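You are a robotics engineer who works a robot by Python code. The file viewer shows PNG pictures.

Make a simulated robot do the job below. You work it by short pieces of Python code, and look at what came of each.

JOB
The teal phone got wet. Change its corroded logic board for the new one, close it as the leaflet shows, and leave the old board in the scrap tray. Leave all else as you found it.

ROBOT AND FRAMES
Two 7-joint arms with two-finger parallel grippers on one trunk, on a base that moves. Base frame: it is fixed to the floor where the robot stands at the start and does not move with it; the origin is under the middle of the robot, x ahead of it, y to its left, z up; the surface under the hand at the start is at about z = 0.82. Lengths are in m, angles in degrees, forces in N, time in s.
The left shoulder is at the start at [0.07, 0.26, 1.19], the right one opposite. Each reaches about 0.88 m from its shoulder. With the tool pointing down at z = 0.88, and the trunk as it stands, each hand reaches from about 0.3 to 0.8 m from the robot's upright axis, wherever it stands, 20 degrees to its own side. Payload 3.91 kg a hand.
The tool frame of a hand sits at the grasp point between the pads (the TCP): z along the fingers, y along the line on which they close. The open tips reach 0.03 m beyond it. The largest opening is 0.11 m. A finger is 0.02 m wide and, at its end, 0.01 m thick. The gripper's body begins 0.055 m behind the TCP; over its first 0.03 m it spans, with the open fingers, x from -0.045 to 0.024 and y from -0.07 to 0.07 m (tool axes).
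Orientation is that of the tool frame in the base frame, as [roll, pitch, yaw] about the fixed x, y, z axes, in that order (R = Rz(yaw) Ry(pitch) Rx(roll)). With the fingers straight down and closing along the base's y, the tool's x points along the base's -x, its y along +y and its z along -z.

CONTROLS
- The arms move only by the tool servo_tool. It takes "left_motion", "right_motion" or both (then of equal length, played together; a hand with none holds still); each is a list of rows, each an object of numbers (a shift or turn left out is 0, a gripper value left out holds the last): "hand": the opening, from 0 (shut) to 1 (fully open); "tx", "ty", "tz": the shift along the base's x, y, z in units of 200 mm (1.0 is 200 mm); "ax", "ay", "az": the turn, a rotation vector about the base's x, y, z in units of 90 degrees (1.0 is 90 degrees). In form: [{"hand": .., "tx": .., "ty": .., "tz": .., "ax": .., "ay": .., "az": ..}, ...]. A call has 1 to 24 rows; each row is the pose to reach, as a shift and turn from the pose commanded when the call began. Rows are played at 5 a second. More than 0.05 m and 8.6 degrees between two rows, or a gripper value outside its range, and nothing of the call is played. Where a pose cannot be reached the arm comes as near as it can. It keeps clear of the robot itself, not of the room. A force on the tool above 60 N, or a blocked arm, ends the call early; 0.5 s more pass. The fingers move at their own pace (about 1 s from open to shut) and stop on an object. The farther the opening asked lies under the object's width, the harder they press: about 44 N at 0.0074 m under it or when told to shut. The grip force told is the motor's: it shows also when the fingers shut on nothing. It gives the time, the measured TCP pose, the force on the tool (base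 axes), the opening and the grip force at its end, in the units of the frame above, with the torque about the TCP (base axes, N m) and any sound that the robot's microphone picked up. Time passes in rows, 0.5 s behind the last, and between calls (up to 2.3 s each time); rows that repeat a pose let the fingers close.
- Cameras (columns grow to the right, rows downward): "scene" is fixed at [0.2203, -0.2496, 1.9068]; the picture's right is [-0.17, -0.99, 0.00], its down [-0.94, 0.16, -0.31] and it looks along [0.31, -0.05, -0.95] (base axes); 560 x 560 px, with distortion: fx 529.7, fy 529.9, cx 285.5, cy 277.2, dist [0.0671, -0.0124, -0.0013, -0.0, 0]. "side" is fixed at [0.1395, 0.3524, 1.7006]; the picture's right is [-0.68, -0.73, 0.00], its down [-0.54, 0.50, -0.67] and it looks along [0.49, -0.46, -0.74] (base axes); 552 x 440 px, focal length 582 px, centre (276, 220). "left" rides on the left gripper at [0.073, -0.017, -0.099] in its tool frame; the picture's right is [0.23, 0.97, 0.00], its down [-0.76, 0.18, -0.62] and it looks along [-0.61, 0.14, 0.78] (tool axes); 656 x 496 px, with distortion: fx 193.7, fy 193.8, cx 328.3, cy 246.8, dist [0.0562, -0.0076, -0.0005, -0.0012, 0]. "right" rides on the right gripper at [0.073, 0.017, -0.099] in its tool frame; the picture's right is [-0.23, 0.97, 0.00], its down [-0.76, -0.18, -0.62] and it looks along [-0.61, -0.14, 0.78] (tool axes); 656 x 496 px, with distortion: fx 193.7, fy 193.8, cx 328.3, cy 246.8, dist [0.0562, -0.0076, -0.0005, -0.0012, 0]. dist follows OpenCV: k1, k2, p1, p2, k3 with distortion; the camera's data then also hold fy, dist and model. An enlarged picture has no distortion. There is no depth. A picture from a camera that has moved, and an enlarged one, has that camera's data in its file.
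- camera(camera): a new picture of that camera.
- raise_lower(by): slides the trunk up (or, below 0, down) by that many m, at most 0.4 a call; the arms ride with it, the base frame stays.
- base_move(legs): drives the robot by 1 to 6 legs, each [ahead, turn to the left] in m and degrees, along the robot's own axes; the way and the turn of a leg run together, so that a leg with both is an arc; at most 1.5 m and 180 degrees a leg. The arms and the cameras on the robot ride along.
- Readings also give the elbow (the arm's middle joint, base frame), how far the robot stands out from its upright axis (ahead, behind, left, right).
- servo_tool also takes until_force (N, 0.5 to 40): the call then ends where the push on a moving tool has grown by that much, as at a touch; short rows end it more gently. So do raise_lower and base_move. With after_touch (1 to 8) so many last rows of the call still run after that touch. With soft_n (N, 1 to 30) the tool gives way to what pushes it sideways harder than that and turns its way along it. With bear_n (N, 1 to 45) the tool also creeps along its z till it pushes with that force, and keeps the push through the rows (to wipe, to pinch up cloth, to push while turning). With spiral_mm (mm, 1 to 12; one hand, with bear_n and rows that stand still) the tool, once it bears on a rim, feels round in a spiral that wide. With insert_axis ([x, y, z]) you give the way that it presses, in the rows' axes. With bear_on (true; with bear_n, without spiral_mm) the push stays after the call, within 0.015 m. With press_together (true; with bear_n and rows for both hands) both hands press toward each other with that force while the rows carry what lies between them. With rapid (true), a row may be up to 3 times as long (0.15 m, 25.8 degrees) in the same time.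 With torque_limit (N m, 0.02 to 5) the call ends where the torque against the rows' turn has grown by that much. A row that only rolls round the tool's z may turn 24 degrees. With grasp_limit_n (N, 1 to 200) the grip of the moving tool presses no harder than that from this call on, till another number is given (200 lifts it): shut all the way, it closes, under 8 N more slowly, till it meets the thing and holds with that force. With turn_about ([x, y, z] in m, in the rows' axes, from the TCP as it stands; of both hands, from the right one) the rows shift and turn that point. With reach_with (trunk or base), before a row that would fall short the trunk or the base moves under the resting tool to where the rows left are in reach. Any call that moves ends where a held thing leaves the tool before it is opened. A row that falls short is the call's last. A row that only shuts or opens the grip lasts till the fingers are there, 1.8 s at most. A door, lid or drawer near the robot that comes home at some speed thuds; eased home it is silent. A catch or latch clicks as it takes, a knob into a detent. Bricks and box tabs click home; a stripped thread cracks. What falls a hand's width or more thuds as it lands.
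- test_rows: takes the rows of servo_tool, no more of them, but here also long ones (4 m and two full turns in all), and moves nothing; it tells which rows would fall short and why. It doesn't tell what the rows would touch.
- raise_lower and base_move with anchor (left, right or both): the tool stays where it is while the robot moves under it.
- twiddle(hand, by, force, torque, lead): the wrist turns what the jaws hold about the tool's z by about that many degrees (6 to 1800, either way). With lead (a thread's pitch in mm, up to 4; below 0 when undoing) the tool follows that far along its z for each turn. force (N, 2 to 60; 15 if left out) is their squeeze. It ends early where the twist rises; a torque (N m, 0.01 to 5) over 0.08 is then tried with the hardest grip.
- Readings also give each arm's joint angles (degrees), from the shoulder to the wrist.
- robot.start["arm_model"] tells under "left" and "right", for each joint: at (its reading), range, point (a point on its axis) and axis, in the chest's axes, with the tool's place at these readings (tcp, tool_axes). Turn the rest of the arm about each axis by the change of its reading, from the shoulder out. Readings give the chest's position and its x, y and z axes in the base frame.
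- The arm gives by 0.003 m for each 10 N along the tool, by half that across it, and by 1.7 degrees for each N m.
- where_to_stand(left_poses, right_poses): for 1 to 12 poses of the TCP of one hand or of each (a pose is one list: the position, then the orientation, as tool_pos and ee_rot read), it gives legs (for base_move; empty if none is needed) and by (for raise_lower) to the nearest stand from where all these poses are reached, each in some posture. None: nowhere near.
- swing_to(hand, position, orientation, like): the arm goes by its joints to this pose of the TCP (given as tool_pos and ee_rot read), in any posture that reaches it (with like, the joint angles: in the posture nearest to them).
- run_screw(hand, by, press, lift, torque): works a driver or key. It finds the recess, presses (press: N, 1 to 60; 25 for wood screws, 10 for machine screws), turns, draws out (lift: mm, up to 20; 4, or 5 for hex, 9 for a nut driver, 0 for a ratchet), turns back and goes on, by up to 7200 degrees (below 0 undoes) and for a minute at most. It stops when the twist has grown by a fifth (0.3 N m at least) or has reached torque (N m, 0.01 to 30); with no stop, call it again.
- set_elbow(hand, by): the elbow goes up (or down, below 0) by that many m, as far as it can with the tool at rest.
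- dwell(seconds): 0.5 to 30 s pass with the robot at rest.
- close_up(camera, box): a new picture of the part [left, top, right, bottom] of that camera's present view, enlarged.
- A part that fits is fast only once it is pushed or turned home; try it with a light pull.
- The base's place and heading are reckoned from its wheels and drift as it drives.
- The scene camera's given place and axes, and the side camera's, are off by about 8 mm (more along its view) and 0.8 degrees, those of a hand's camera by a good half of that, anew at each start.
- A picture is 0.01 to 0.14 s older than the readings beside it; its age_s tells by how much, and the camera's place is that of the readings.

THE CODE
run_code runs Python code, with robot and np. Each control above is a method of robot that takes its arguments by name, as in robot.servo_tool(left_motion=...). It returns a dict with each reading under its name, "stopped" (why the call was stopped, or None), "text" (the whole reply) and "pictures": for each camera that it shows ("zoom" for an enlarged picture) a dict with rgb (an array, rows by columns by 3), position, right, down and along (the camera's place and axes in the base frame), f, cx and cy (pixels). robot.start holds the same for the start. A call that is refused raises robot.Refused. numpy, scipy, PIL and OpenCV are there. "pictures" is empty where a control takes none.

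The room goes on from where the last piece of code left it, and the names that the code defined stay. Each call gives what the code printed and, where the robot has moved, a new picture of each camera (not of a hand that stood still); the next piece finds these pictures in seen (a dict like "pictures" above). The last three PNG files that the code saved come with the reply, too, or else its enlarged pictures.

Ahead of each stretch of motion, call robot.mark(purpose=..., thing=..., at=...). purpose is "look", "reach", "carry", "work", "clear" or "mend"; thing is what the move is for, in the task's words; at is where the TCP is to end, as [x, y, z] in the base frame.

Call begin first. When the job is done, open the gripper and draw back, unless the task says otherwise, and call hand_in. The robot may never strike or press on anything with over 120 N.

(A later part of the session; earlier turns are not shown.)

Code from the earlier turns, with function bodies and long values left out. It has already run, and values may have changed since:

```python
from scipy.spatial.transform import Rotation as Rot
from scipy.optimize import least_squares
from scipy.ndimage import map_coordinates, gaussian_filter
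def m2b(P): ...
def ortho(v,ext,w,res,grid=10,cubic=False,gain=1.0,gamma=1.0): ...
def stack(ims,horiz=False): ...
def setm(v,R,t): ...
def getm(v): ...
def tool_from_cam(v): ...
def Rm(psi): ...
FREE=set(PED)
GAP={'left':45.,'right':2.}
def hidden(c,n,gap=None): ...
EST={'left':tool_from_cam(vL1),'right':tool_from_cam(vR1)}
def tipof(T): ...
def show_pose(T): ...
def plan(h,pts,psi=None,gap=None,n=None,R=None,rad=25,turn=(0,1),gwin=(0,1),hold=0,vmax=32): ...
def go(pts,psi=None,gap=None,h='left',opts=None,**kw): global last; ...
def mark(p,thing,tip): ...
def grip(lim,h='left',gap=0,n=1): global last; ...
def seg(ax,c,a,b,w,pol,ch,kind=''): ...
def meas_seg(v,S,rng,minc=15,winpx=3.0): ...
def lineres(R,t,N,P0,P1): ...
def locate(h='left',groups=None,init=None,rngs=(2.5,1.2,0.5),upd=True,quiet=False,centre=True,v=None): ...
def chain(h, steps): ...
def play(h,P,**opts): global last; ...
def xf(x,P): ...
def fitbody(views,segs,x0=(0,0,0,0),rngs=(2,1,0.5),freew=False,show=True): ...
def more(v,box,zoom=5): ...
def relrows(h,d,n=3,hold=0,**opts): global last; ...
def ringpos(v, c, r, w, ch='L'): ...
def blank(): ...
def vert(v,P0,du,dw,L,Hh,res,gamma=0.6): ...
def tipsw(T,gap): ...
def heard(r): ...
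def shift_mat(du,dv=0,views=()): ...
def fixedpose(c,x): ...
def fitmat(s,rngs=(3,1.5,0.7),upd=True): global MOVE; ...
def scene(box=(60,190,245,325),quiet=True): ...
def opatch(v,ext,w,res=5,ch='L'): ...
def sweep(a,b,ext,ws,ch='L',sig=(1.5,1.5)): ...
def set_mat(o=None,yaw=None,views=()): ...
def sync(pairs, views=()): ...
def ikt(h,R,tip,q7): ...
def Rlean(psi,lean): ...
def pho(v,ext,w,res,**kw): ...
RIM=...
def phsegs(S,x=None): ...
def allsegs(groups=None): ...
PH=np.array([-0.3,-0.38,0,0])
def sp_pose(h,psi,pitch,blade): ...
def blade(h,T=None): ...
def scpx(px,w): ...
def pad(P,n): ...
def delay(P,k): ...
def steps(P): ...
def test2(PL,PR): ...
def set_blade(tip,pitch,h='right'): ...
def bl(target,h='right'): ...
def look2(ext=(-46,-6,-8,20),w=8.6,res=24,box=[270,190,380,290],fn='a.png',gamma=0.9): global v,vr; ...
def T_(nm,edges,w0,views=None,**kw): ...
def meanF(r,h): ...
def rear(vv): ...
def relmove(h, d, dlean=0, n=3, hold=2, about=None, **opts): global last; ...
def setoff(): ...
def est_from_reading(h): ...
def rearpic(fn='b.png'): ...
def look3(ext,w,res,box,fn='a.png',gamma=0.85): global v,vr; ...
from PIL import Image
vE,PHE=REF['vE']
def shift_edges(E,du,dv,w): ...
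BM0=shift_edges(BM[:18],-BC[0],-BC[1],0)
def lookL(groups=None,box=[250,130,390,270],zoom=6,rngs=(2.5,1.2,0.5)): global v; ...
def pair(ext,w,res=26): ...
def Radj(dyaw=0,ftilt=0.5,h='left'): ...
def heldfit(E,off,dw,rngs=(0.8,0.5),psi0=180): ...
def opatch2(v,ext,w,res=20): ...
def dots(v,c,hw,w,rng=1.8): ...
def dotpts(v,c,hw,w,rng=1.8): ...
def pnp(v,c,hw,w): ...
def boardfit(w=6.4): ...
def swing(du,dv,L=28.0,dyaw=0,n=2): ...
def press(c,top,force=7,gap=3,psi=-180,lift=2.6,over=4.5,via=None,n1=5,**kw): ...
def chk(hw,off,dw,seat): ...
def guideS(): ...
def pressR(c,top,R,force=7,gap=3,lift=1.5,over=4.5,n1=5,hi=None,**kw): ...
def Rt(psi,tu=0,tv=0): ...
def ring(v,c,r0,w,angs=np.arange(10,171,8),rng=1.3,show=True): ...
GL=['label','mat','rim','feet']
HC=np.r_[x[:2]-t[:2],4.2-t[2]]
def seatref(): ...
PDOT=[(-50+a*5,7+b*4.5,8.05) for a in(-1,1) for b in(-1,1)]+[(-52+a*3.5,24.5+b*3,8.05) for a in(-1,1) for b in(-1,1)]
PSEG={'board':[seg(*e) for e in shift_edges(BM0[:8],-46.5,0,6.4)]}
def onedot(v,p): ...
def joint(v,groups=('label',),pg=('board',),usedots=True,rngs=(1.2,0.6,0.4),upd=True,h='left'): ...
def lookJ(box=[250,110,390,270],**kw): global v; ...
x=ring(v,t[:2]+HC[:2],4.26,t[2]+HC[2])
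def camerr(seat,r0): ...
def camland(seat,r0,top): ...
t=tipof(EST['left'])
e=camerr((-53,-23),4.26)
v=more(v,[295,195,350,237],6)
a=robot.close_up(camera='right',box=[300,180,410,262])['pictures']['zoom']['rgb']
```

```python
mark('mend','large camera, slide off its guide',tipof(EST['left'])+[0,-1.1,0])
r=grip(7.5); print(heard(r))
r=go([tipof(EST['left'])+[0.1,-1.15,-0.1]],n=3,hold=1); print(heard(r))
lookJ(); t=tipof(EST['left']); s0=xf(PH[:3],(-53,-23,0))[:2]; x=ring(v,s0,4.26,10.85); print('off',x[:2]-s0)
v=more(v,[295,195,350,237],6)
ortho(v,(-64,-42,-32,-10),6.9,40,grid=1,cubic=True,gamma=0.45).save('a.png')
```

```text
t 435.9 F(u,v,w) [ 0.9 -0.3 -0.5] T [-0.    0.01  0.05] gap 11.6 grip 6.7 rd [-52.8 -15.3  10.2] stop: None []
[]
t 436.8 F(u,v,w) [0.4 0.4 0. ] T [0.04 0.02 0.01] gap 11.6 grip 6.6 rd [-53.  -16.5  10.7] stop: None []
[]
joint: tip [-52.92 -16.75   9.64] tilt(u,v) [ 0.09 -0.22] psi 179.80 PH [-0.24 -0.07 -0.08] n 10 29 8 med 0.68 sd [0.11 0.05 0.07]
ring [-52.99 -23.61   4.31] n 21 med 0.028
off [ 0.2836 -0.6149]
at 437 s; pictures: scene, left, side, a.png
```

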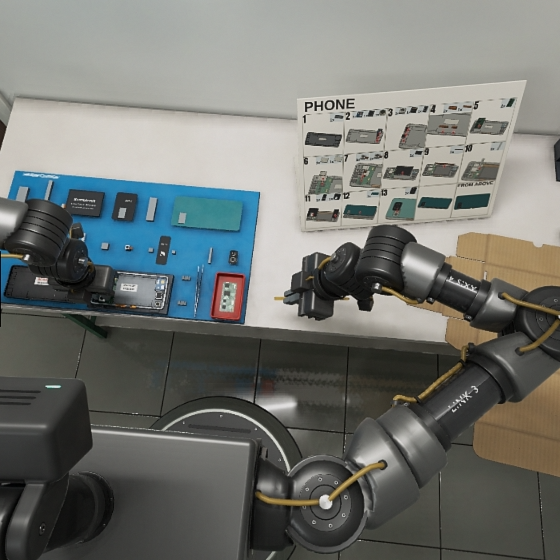

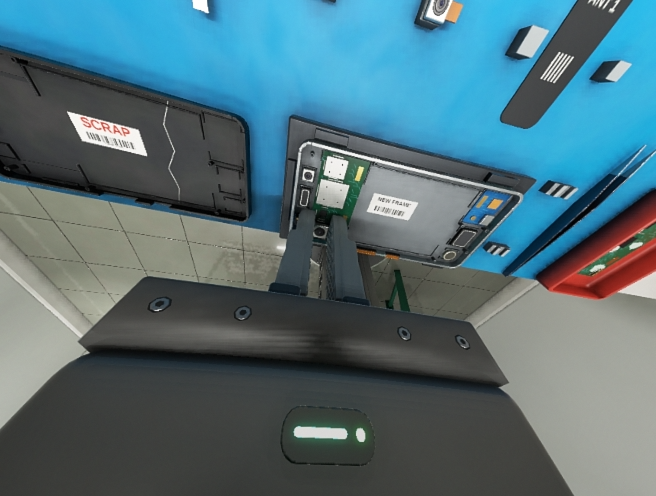

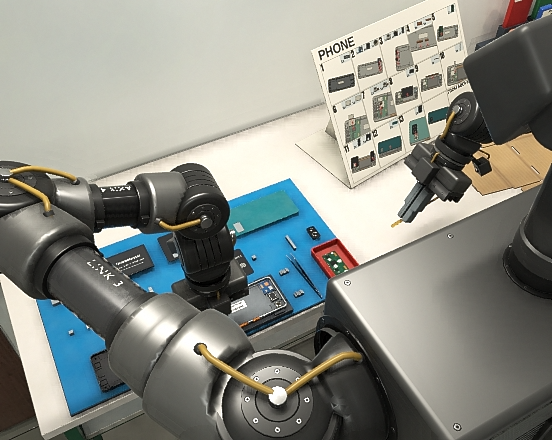

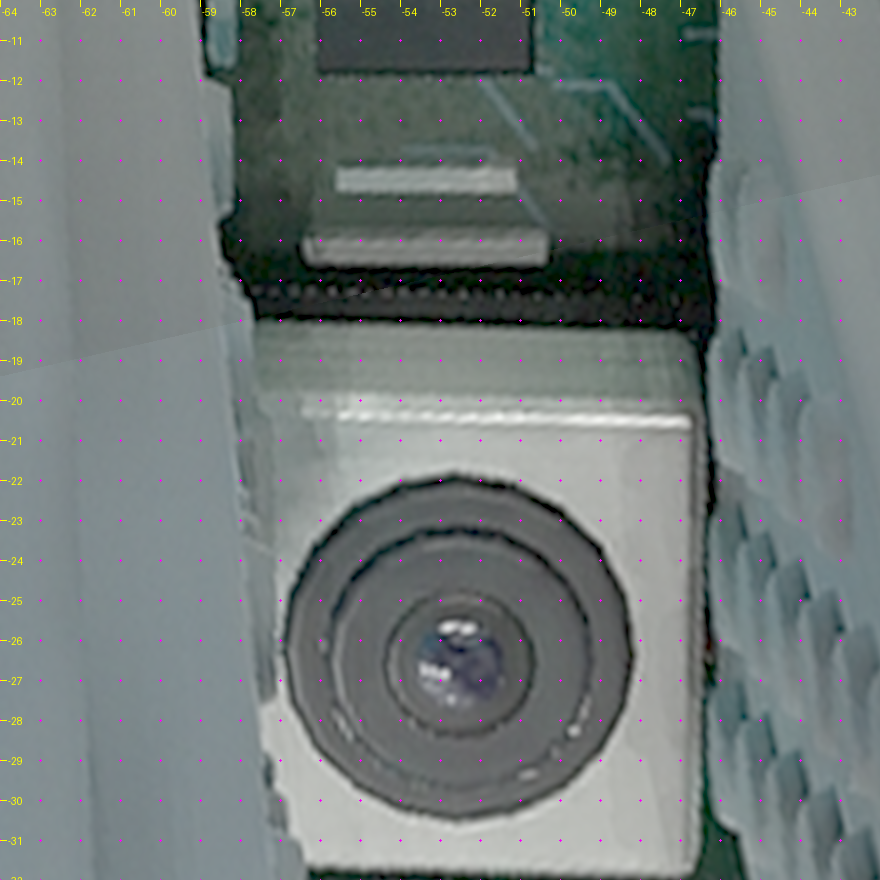

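```python
r=grip(200,'left',15.0); print(heard(r)); camland((-53,-23),4.26,10.6)
v=more(v,[295,195,350,237],6)
ortho(v,(-64,-42,-32,-10),6.9,40,grid=1,cubic=True,gamma=0.45).save('a.png')
a=robot.close_up(camera='scene',box=[85,275,135,325])['pictures']['zoom']['rgb']; Image.fromarray(np.asarray(a).astype(np.uint8)).save('c.png')
```

```text
t 437.4 F(u,v,w) [ 0.1 -0.9 -0.4] T [0. 0. 0.] gap 14.6 grip 0.1 rd [-52.9 -16.5  10.6] stop: None []
[]
joint: tip [-52.87 -16.66   9.56] tilt(u,v) [ 0.06 -0.21] psi 179.81 PH [-0.21 -0.08 -0.07] n 10 29 8 med 0.60 sd [0.11 0.05 0.07]
ring [-52.85 -23.21   4.26] n 21 med 0.009
landed [ 0.39 -0.2 ]
at 437 s; pictures: scene, left, side, a.png, c.png
```

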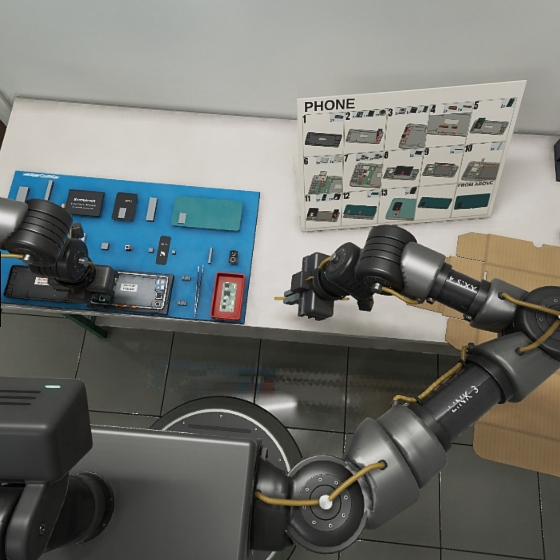

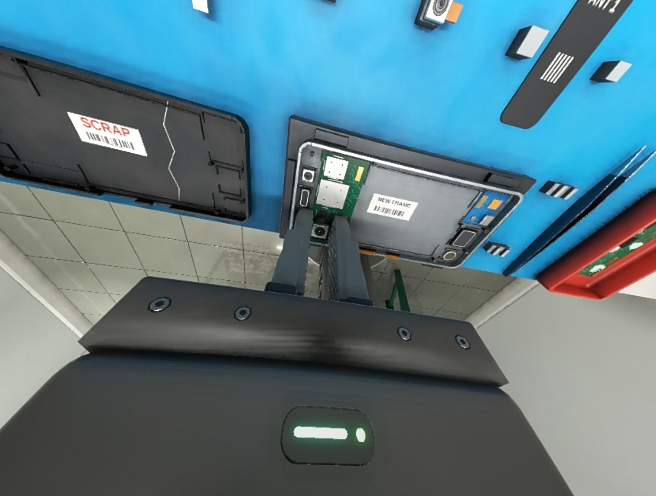

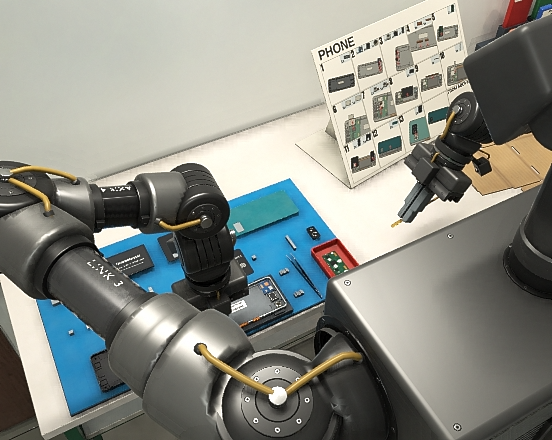

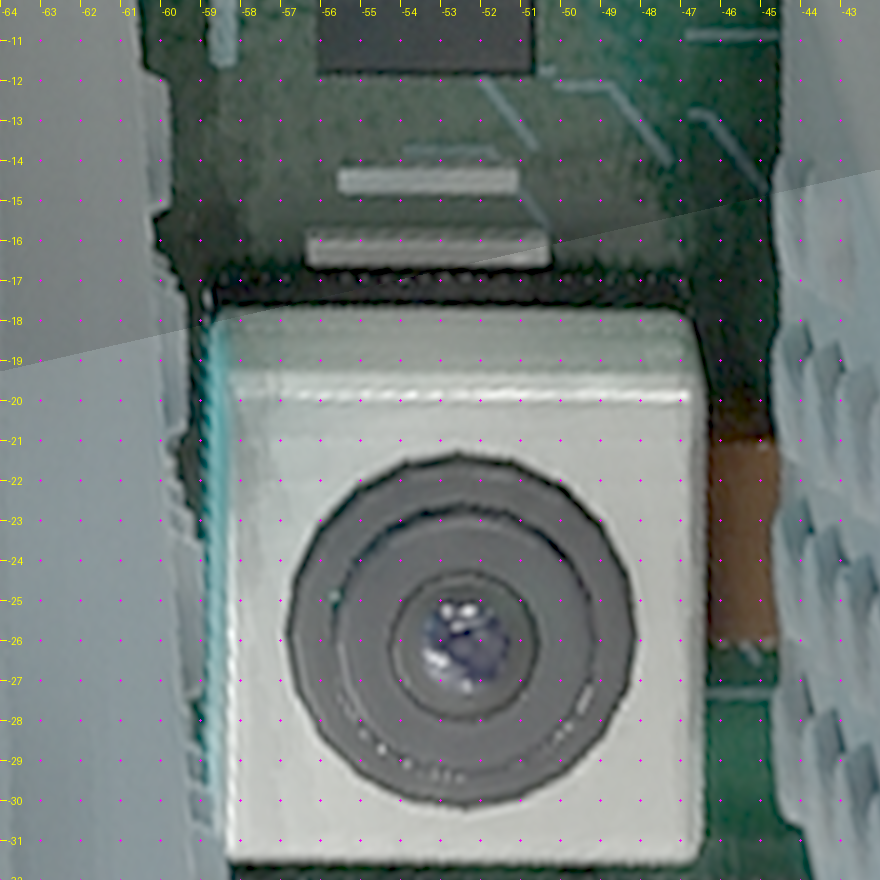

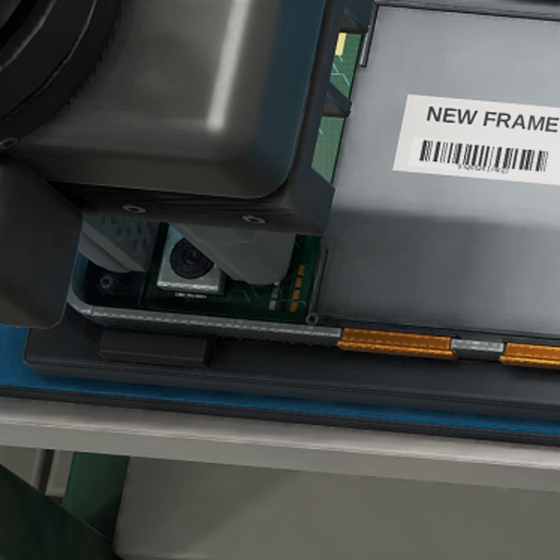

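```python
mark('work','large camera, press home',(-53,-20.5,11.5))
r=pressR((-52.9,-20.5),11.0,Rm(-180),force=6,gap=6.5,hi=13.8,n1=4)
lookJ(); ortho(v,(-76,-26,-38,2),10.6,18,grid=2,cubic=True,gamma=0.8).save('a.png')
```

```text
t 439.9 F(u,v,w) [-0.1 -0.   0.8] T [-0.02  0.02 -0.01] gap 10.8 grip 26.7 rd [-52.3 -20.1  10.5] stop: stopped in row 9 (left hand): the force on the tool changed by as much as was asked; the commanded pose now lies on the row's line, as far along as the tool got ["stopped in row 9 (left hand): the force on the tool changed by as much as was asked; the commanded pose now lies on the row's line, as far along as the tool got"]
[]
joint: tip [-52.74 -20.54  10.09] tilt(u,v) [0.01 0.3 ] psi -179.72 PH [-0.17 -0.08 -0.08] n 10 29 8 med 0.62 sd [0.11 0.05 0.08]
at 440 s; pictures: scene, left, side, a.png
```

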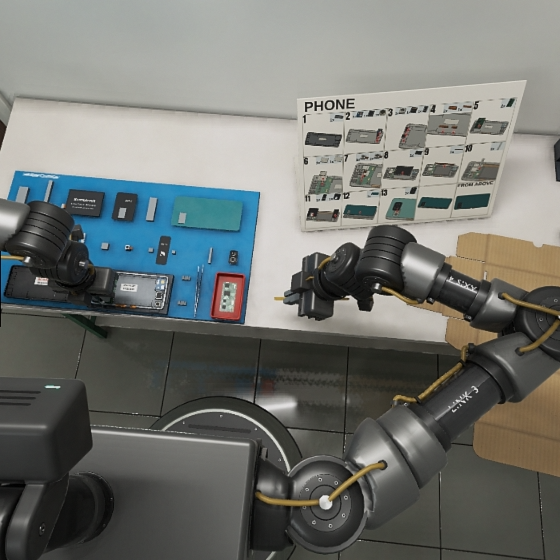

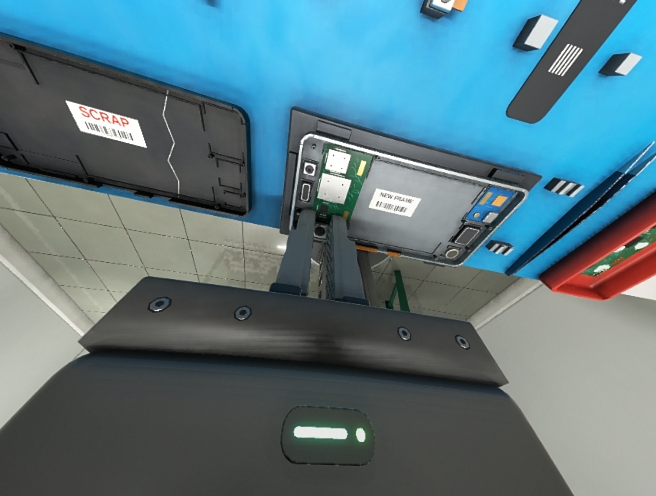

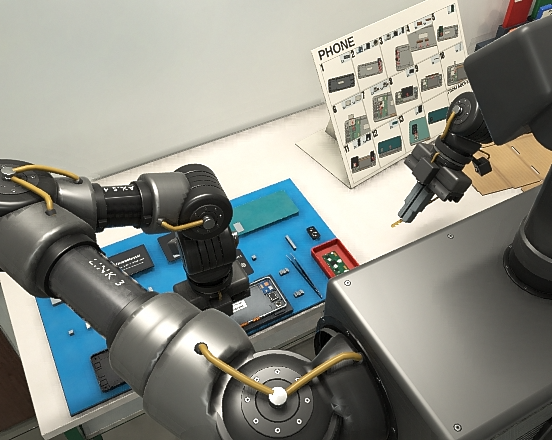

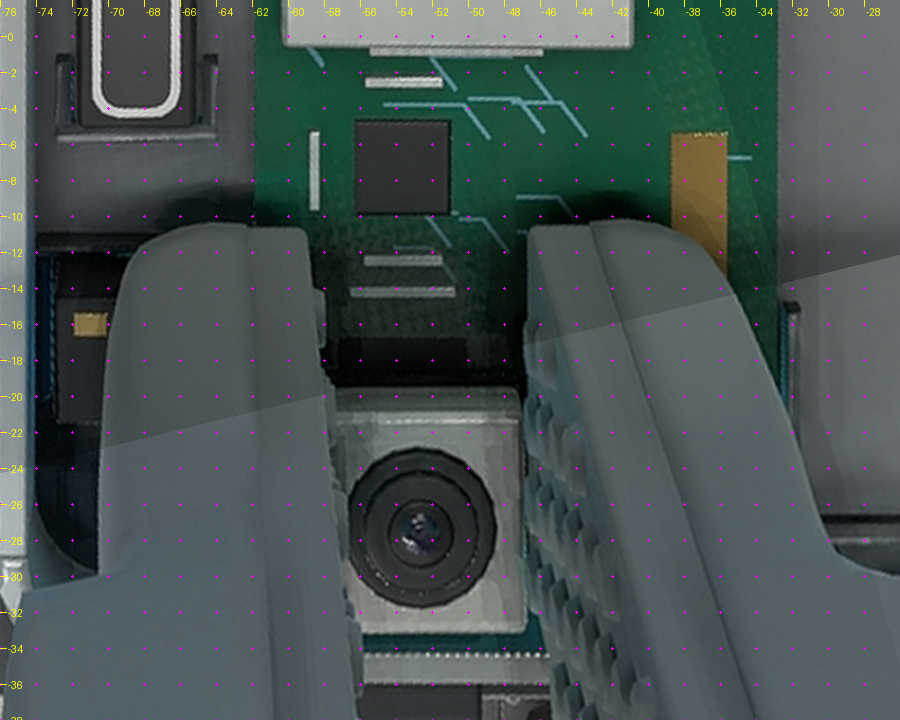

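```python
t=tipof(EST['left']); x=ring(v,(-52.7,-26.9),4.26,11.2); HC=np.r_[x[:2]-t[:2],11.2-t[2]]; s0=xf(PH[:3],(-53,-23,0))[:2]; print(HC,x[:2]-s0)
d=np.r_[s0+[0.2,-0.05]-x[:2],0.55]
mark('mend','large camera, back over its seat',t+d)
r=go([t+[0,0,1.3],t+d+[0,0,0.75],t+d],n=4,rad=0.6,hold=1); print(heard(r))
e=camerr((-53,-23),4.26)
v=more(v,[295,195,350,237],6)
ortho(v,(-64,-42,-32,-10),6.9,40,grid=1,cubic=True,gamma=0.45).save('a.png')
```

```text
ring [-52.74 -26.63   4.16] n 21 med 0.026
[-0.0047 -6.0943  1.1119] [ 0.4594 -3.6316]
t 440.9 F(u,v,w) [ 0.3  0.1 -0.4] T [-0.04 -0.02  0.  ] gap 10.8 grip 27.4 rd [-52.6 -16.4  11.5] stop: None []
[]
joint: tip [-53.54 -15.93  11.08] tilt(u,v) [0.04 0.29] psi -179.66 PH [-0.19 -0.07 -0.06] n 10 29 8 med 0.68 sd [0.11 0.05 0.07]
ring [-53.53 -22.02   4.16] n 21 med 0.027
error [-0.32  1.  ]
at 441 s; pictures: scene, left, side, a.png
```

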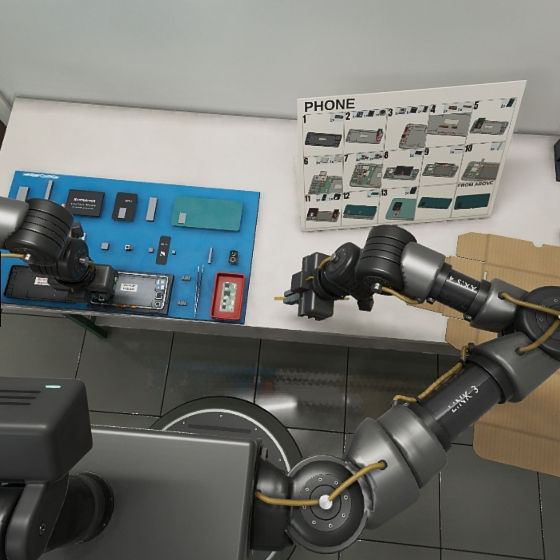

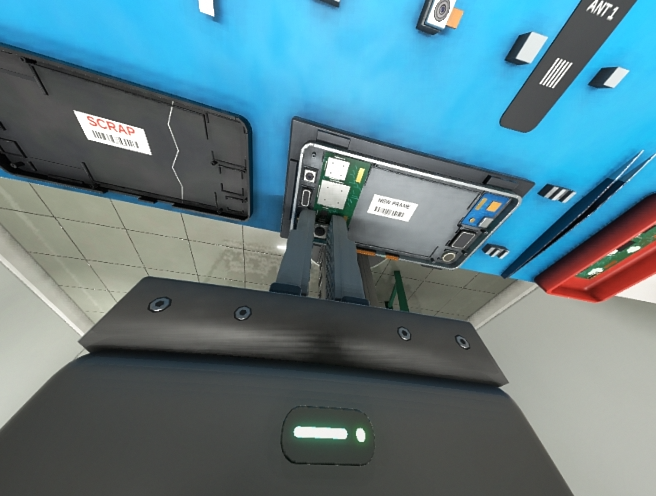

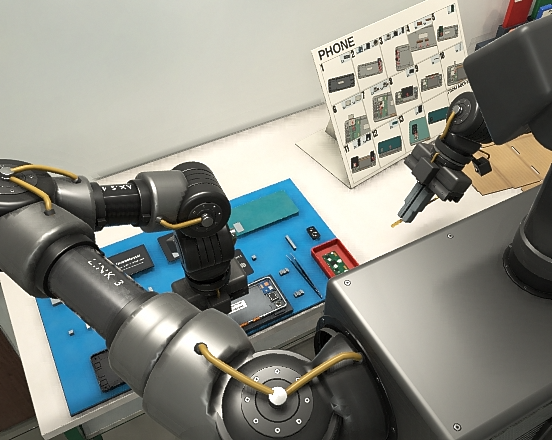

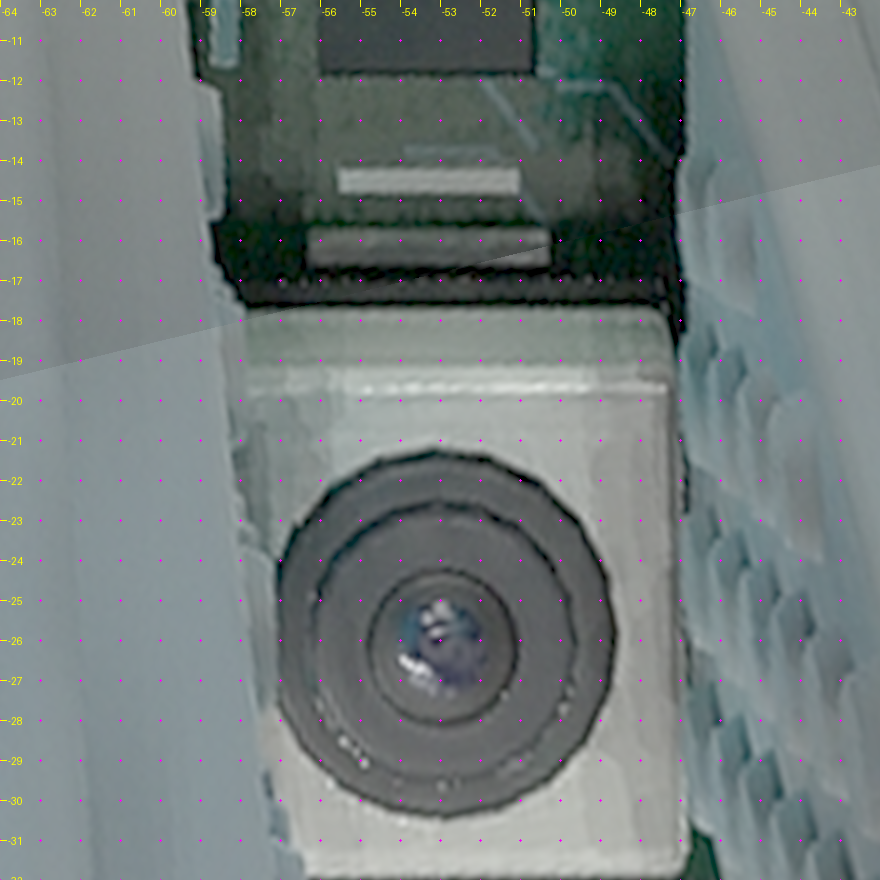

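```python
t=tipof(EST['left'])
P=chain('left',[dict(pts=[t+[0.55,-1.0,0],t+[0.55,-1.0,-1.1]],n=3,rad=0.3,hold=1),dict(pts=[t+[0.55,0.1,-1.1]],n=2,hold=1)])
r=play('left',P); print(heard(r),meanF(r,'left'))
e=camerr((-53,-23),4.2)
v=more(v,[295,195,350,237],6)
ortho(v,(-64,-42,-32,-10),6.9,40,grid=1,cubic=True,gamma=0.45).save('a.png')
```

```text
t 442.4 F(u,v,w) [-0.1  0.9  1.2] T [0.06 0.04 0.  ] gap 10.8 grip 27.6 rd [-51.3 -17.2   9.7] stop: None ['heard: snap']
['heard: snap'] None
joint: tip [-52.42 -16.85  10.04] tilt(u,v) [0.14 0.31] psi -179.70 PH [-0.15 -0.14 -0.01] n 10 29 8 med 0.63 sd [0.11 0.05 0.07]
ring [-52.41 -22.94   4.16] n 21 med 0.008
error [0.74 0.18]
at 442 s; pictures: scene, side, a.png
```

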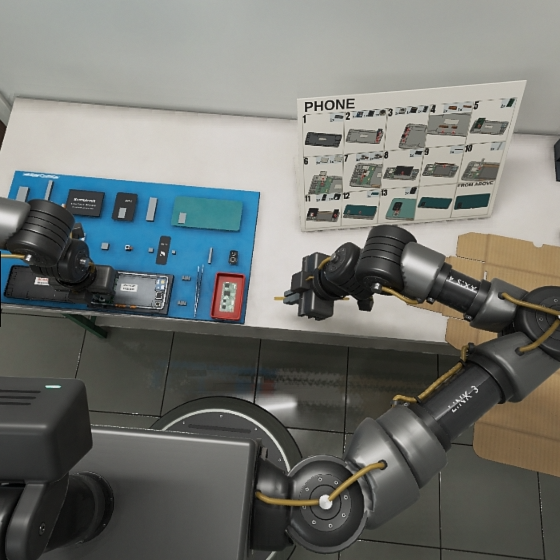

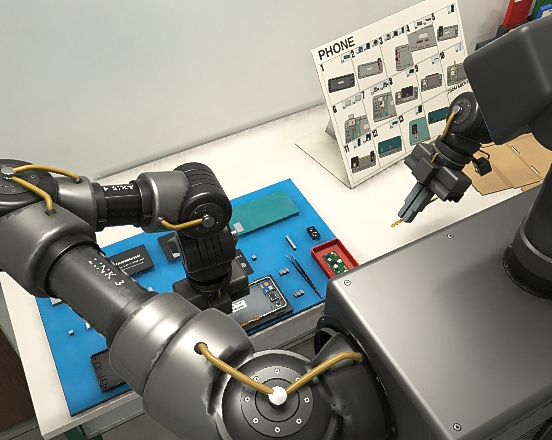

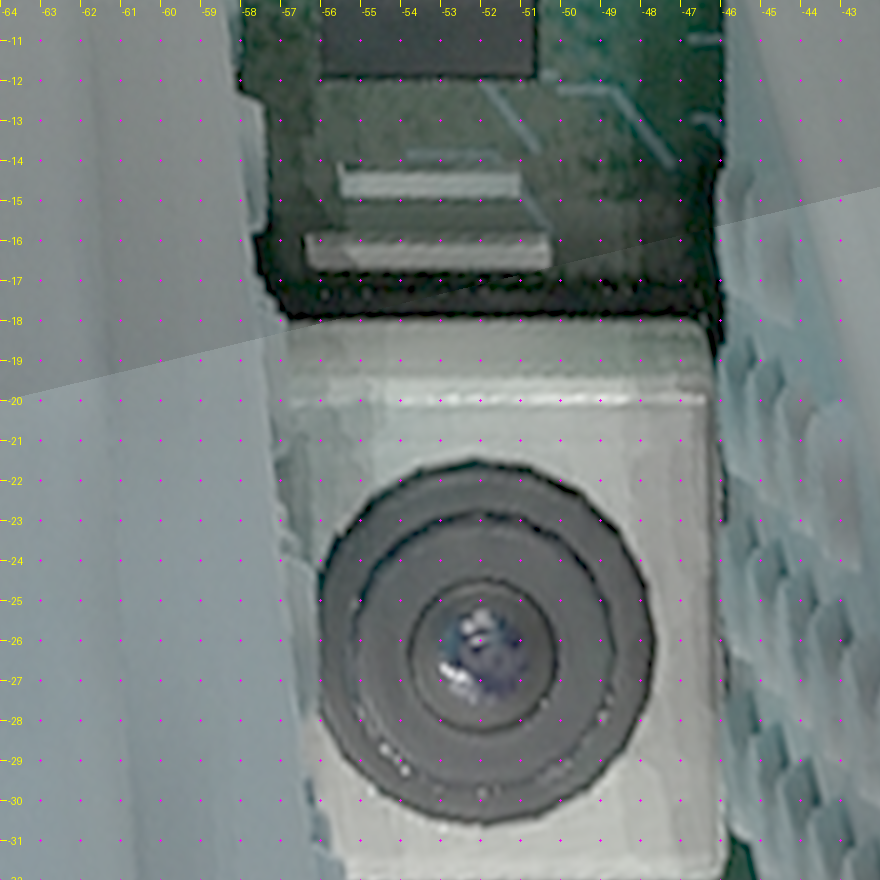

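```python
mark('clear','large camera',tipof(EST['left']))
r=grip(200,'left',15.2); print(heard(r)); camland((-53,-23),4.26,10.6)
v=more(v,[295,195,350,237],6)
ortho(v,(-64,-42,-32,-10),6.9,40,grid=1,cubic=True,gamma=0.45).save('a.png')
a=robot.close_up(camera='scene',box=[85,275,135,325])['pictures']['zoom']['rgb']; Image.fromarray(np.asarray(a).astype(np.uint8)).save('c.png')
```

```text
t 443.2 F(u,v,w) [0.6 0.6 0.2] T [ 0.01 -0.01 -0.03] gap 14.9 grip 0.0 rd [-51.2 -17.1   9.5] stop: None []
[]
joint: tip [-52.28 -16.78   9.86] tilt(u,v) [0.12 0.32] psi -179.71 PH [-0.14 -0.15 -0.02] n 10 29 8 med 0.63 sd [0.11 0.05 0.07]
ring [-52.57 -23.38   4.24] n 21 med 0.003
landed [ 0.58 -0.25]
at 443 s; pictures: scene, left, side, a.png, c.png
```

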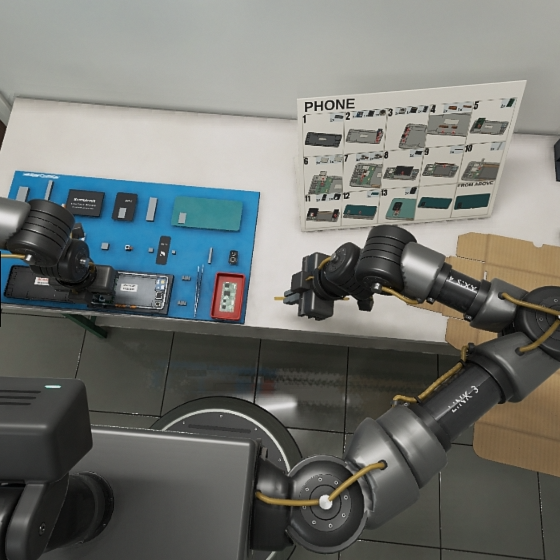

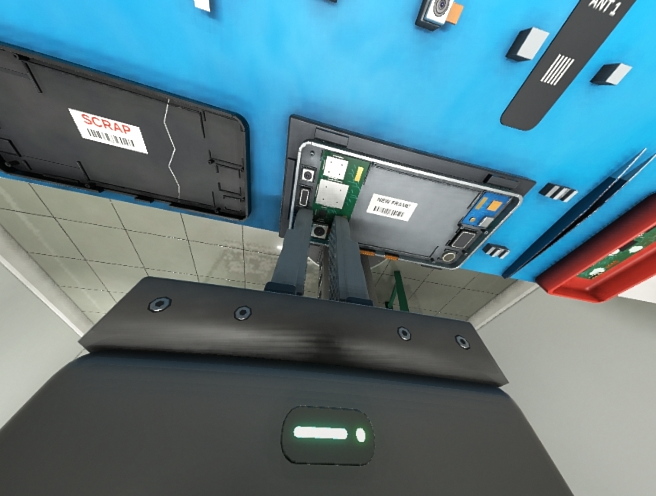

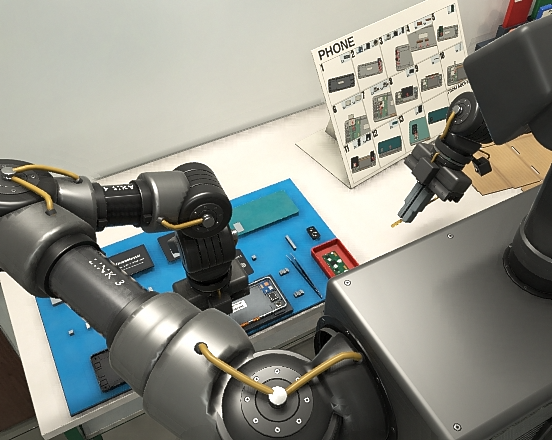

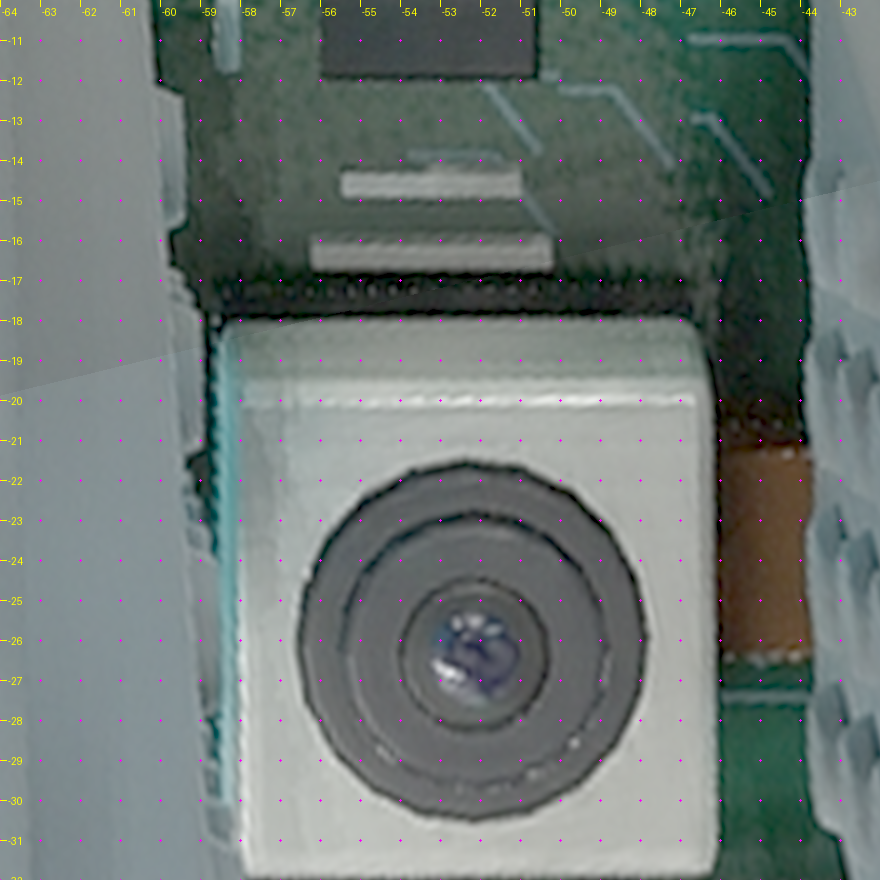

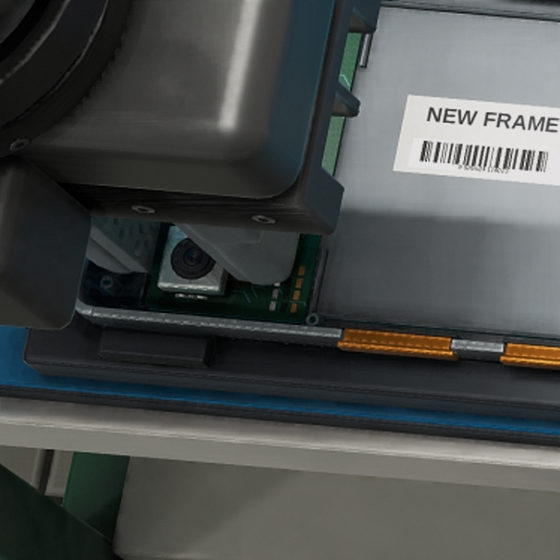

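```python
def press2(c,top,R,force=7,gap=3,hi=None,over=4.5,n1=3,n2=2,drag=(0,0),**kw):
    # rise with the fingers as they are, shut them only when above the part, then press
    t=tipof(EST['left']); hi=hi or top+2.8
    P=chain('left',[dict(pts=[(t[0],t[1],hi)],n=n1,hold=1),dict(pts=[(c[0],c[1],hi)],R=R,gap=gap,n=n2,gwin=(0,0.6),hold=0),dict(pts=[(c[0],c[1],top+0.6),(c[0]+drag[0],c[1]+drag[1],top+0.33-over)],rad=0.3,n=4,gap=gap)])
    r=play('left',P,until_force=force,**kw); print(heard(r))
    EST['left']=(P[1][0],np.array([c[0],c[1],top+0.5])-30*P[1][0][:,2]); return r
mark('work','large camera, press home',(-53,-20,11.5))
r=press2((-52.7,-19.5),11.0,Rm(-180),force=7,gap=6.5,hi=14,drag=(-1.2,0.3))
lookJ(); ortho(v,(-76,-26,-38,2),10.6,18,grid=2,cubic=True,gamma=0.8).save('a.png')
```

```text
t 445.8 F(u,v,w) [-0.2  0.4  1.1] T [0.02 0.01 0.01] gap 7.6 grip 0.0 rd [-51.8 -19.4  11.2] stop: stopped in row 10 (left hand): the force on the tool changed by as much as was asked; the commanded pose now lies on the row's line, as far along as the tool got ["stopped in row 10 (left hand): the force on the tool changed by as much as was asked; the commanded pose now lies on the row's line, as far along as the tool got"]
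[]
joint: tip [-53.42 -19.23  11.9 ] tilt(u,v) [ 0.13 -0.16] psi 179.80 PH [-0.13 -0.15  0.  ] n 10 30 8 med 0.64 sd [0.11 0.05 0.08]
at 446 s; pictures: scene, left, side, a.png
```

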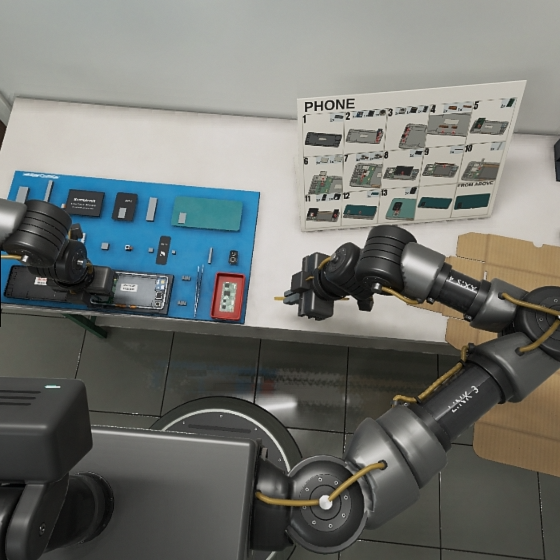

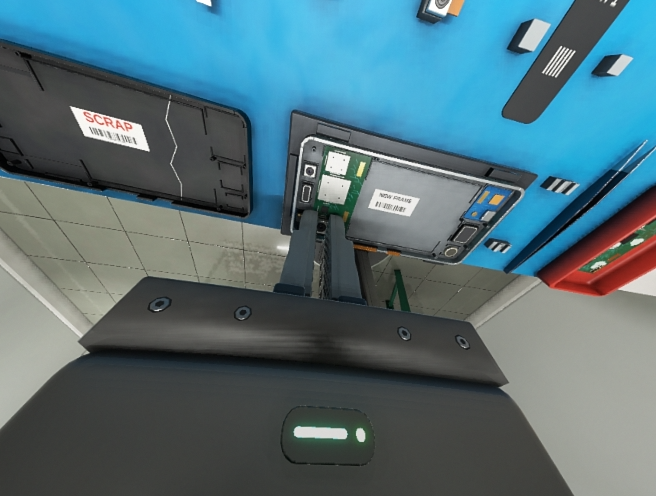

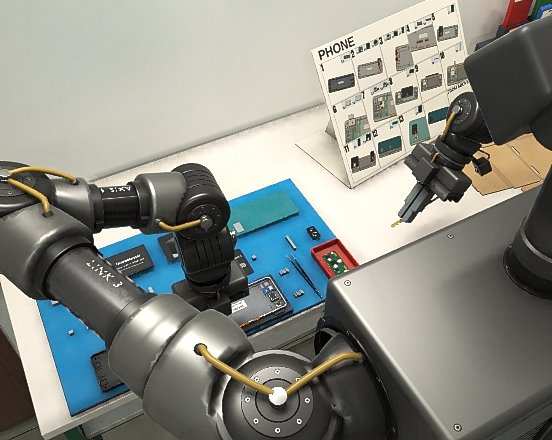

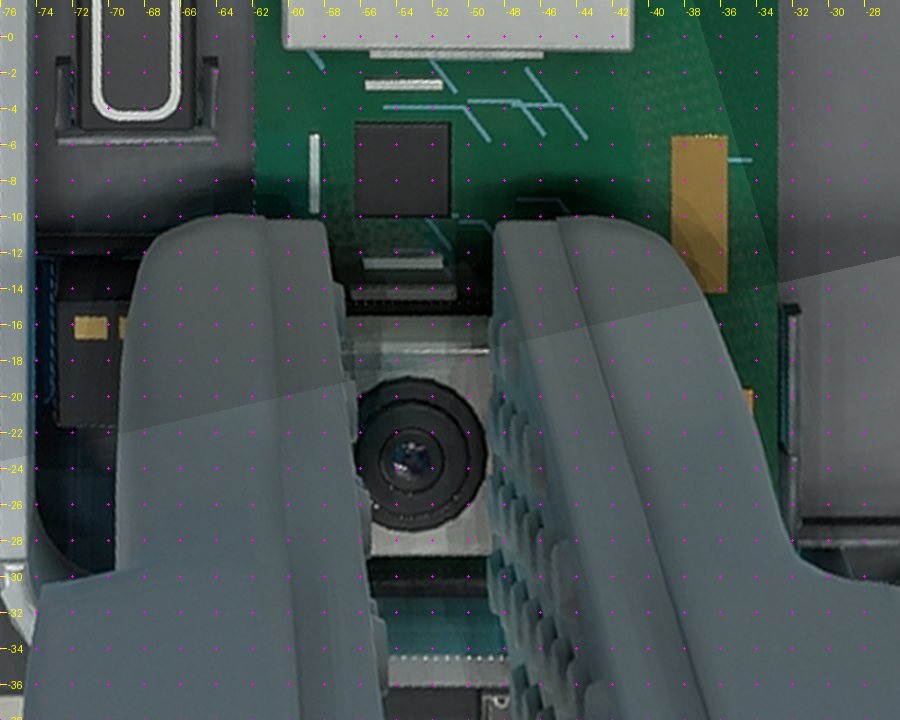

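```python
FREE.add('camL')
mark('reach','small camera',(-24.6,101.2,2.7))
P=plan('left',[(-53.4,-19.2,25),(-24.8,101.0,23),(-24.8,101.0,3.0)],psi=-180,gap=17,n=14,rad=11,gwin=(0.12,0.6),hold=1)
r=play('left',P)
v=locate('left',[]); v=more(v,[270,160,380,243],6); t=tipof(EST['left'])
x=ring(v,(-24.6,96),3.2,3.8); print(x[:2]-t[:2])
ortho(v,(-44,-4,80,116),3.8,22,grid=2,cubic=True,gamma=0.9).save('a.png')
```

```text
t 448.9 F(u,v,w) [-0.2 -0.2 -0.3] T [ 0.03  0.03 -0.02] gap 16.9 grip 0.0 rd [-22.6 100.    2.6] stop: None []
left seen: tip [-23.86 100.5    2.74] tilt(u,v) [-0.33 -0.08] psi 179.87 | off est [ 0.94 -0.5  -0.26] | n 24 med 0.018 bad 0 sd 0.05 | rd [-22.6 100.    2.6]
ring [-24.58  96.02   3.2 ] n 21 med 0.002
[-0.7146 -4.4797]
at 449 s; pictures: scene, left, side, a.png
```

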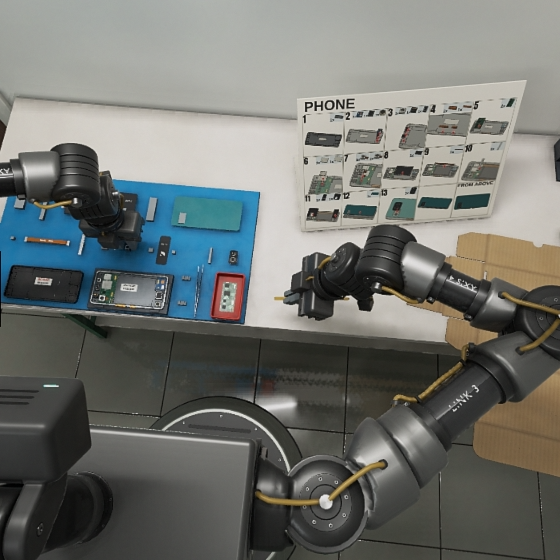

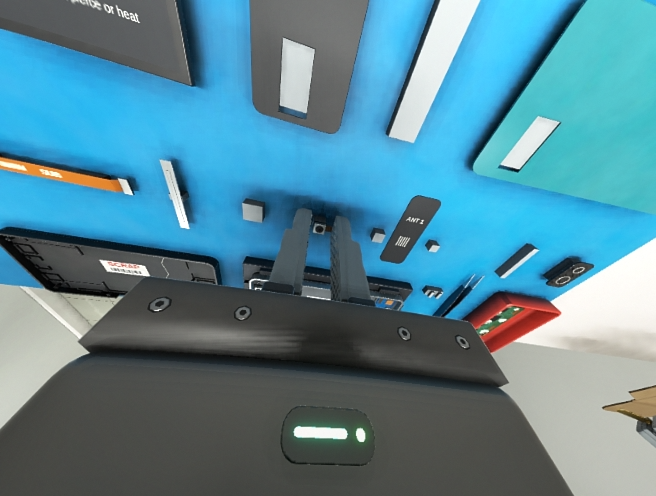

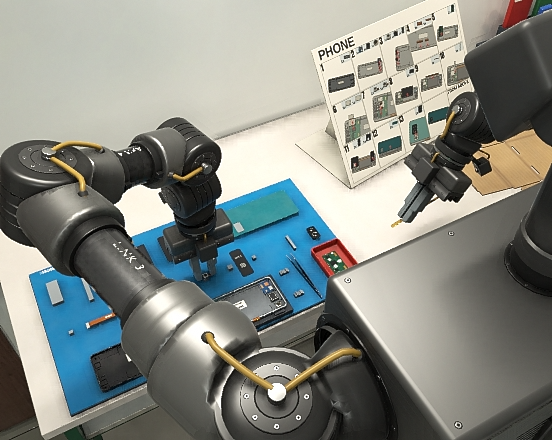

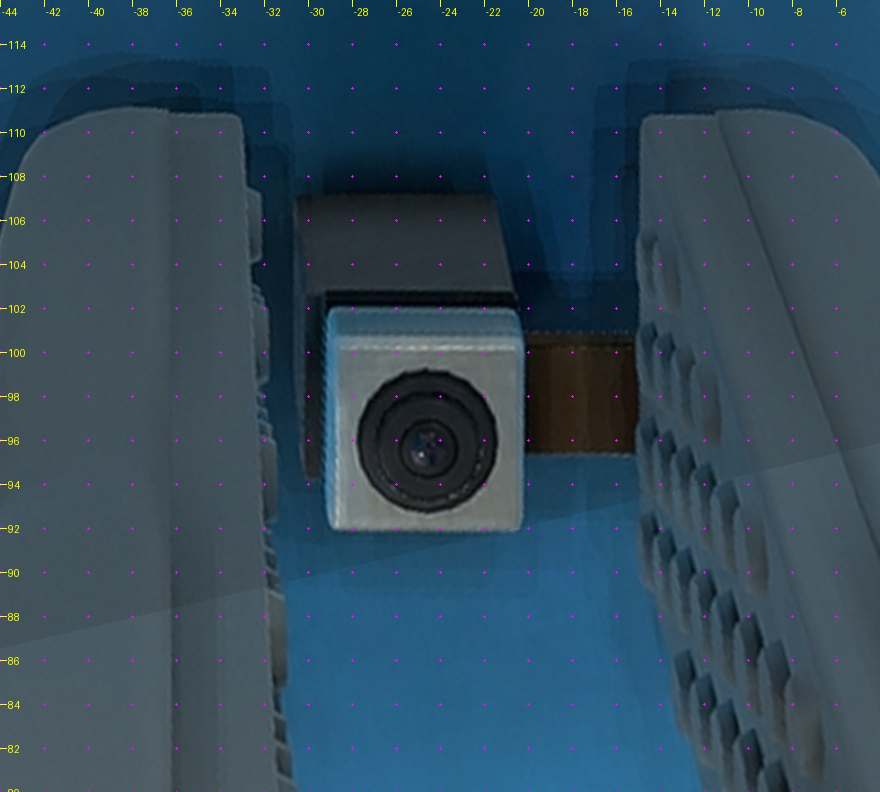

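```python
r=grip(10)
v=locate('left',[]); v=more(v,[270,160,380,243],6); t=tipof(EST['left'])
x=ring(v,(t[0],96),3.2,3.8); HC=np.r_[x[:2]-t[:2],3.8-t[2]]; print(HC)
ortho(v,(-44,-4,80,116),3.8,22,grid=2,cubic=True,gamma=0.9).save('b.png')
if 7<GAP['left']<9.3 and abs(x[2]-3.2)<0.05:
    s0=xf(PH[:3],(-53,-9.5,0))[:2]; tg=np.r_[s0+[0.3,0]-HC[:2],13.0]
    mark('carry','small camera, onto the new board',np.r_[tg[:2],10.2])
    r=play('left',plan('left',[t+[0,0,19],tg+[0,0,11],tg],psi=-180,n=13,rad=10,hold=1))
    e=camerr((-53,-9.5),3.2)
    ortho(v,(-72,-32,-30,6),7.0,22,grid=2,cubic=True,gamma=0.7).save('a.png')
```

```text
t 450.1 F(u,v,w) [-0.1  0.9 -0.4] T [-0.03  0.03  0.01] gap 8.3 grip 11.8 rd [-22.4 100.5   3.1] stop: None []
left seen: tip [-23.66 100.99   3.32] tilt(u,v) [-0.39 -0.07] psi -179.94 | off est [0.2  0.49 0.58] | n 24 med 0.013 bad 0 sd 0.05 | rd [-22.4 100.5   3.1]
ring [-23.42  95.52   3.15] n 21 med 0.02
[ 0.2403 -5.479   0.4776]
t 453.2 F(u,v,w) [ 0.1 -0.5 -0.4] T [-0.02  0.02 -0.02] gap 8.3 grip 11.6 rd [-53.7  -5.2  13.4] stop: None []
joint: tip [-53.64  -4.93  13.15] tilt(u,v) [-0.14 -0.06] psi 179.97 PH [-0.05 -0.16  0.01] n 16 29 7 med 0.70 sd [0.08 0.05 0.05]
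ring [-53.4  -10.39   3.16] n 21 med 0.01
error [-0.36 -0.72]
at 453 s; pictures: scene, left, side, b.png, a.png
```

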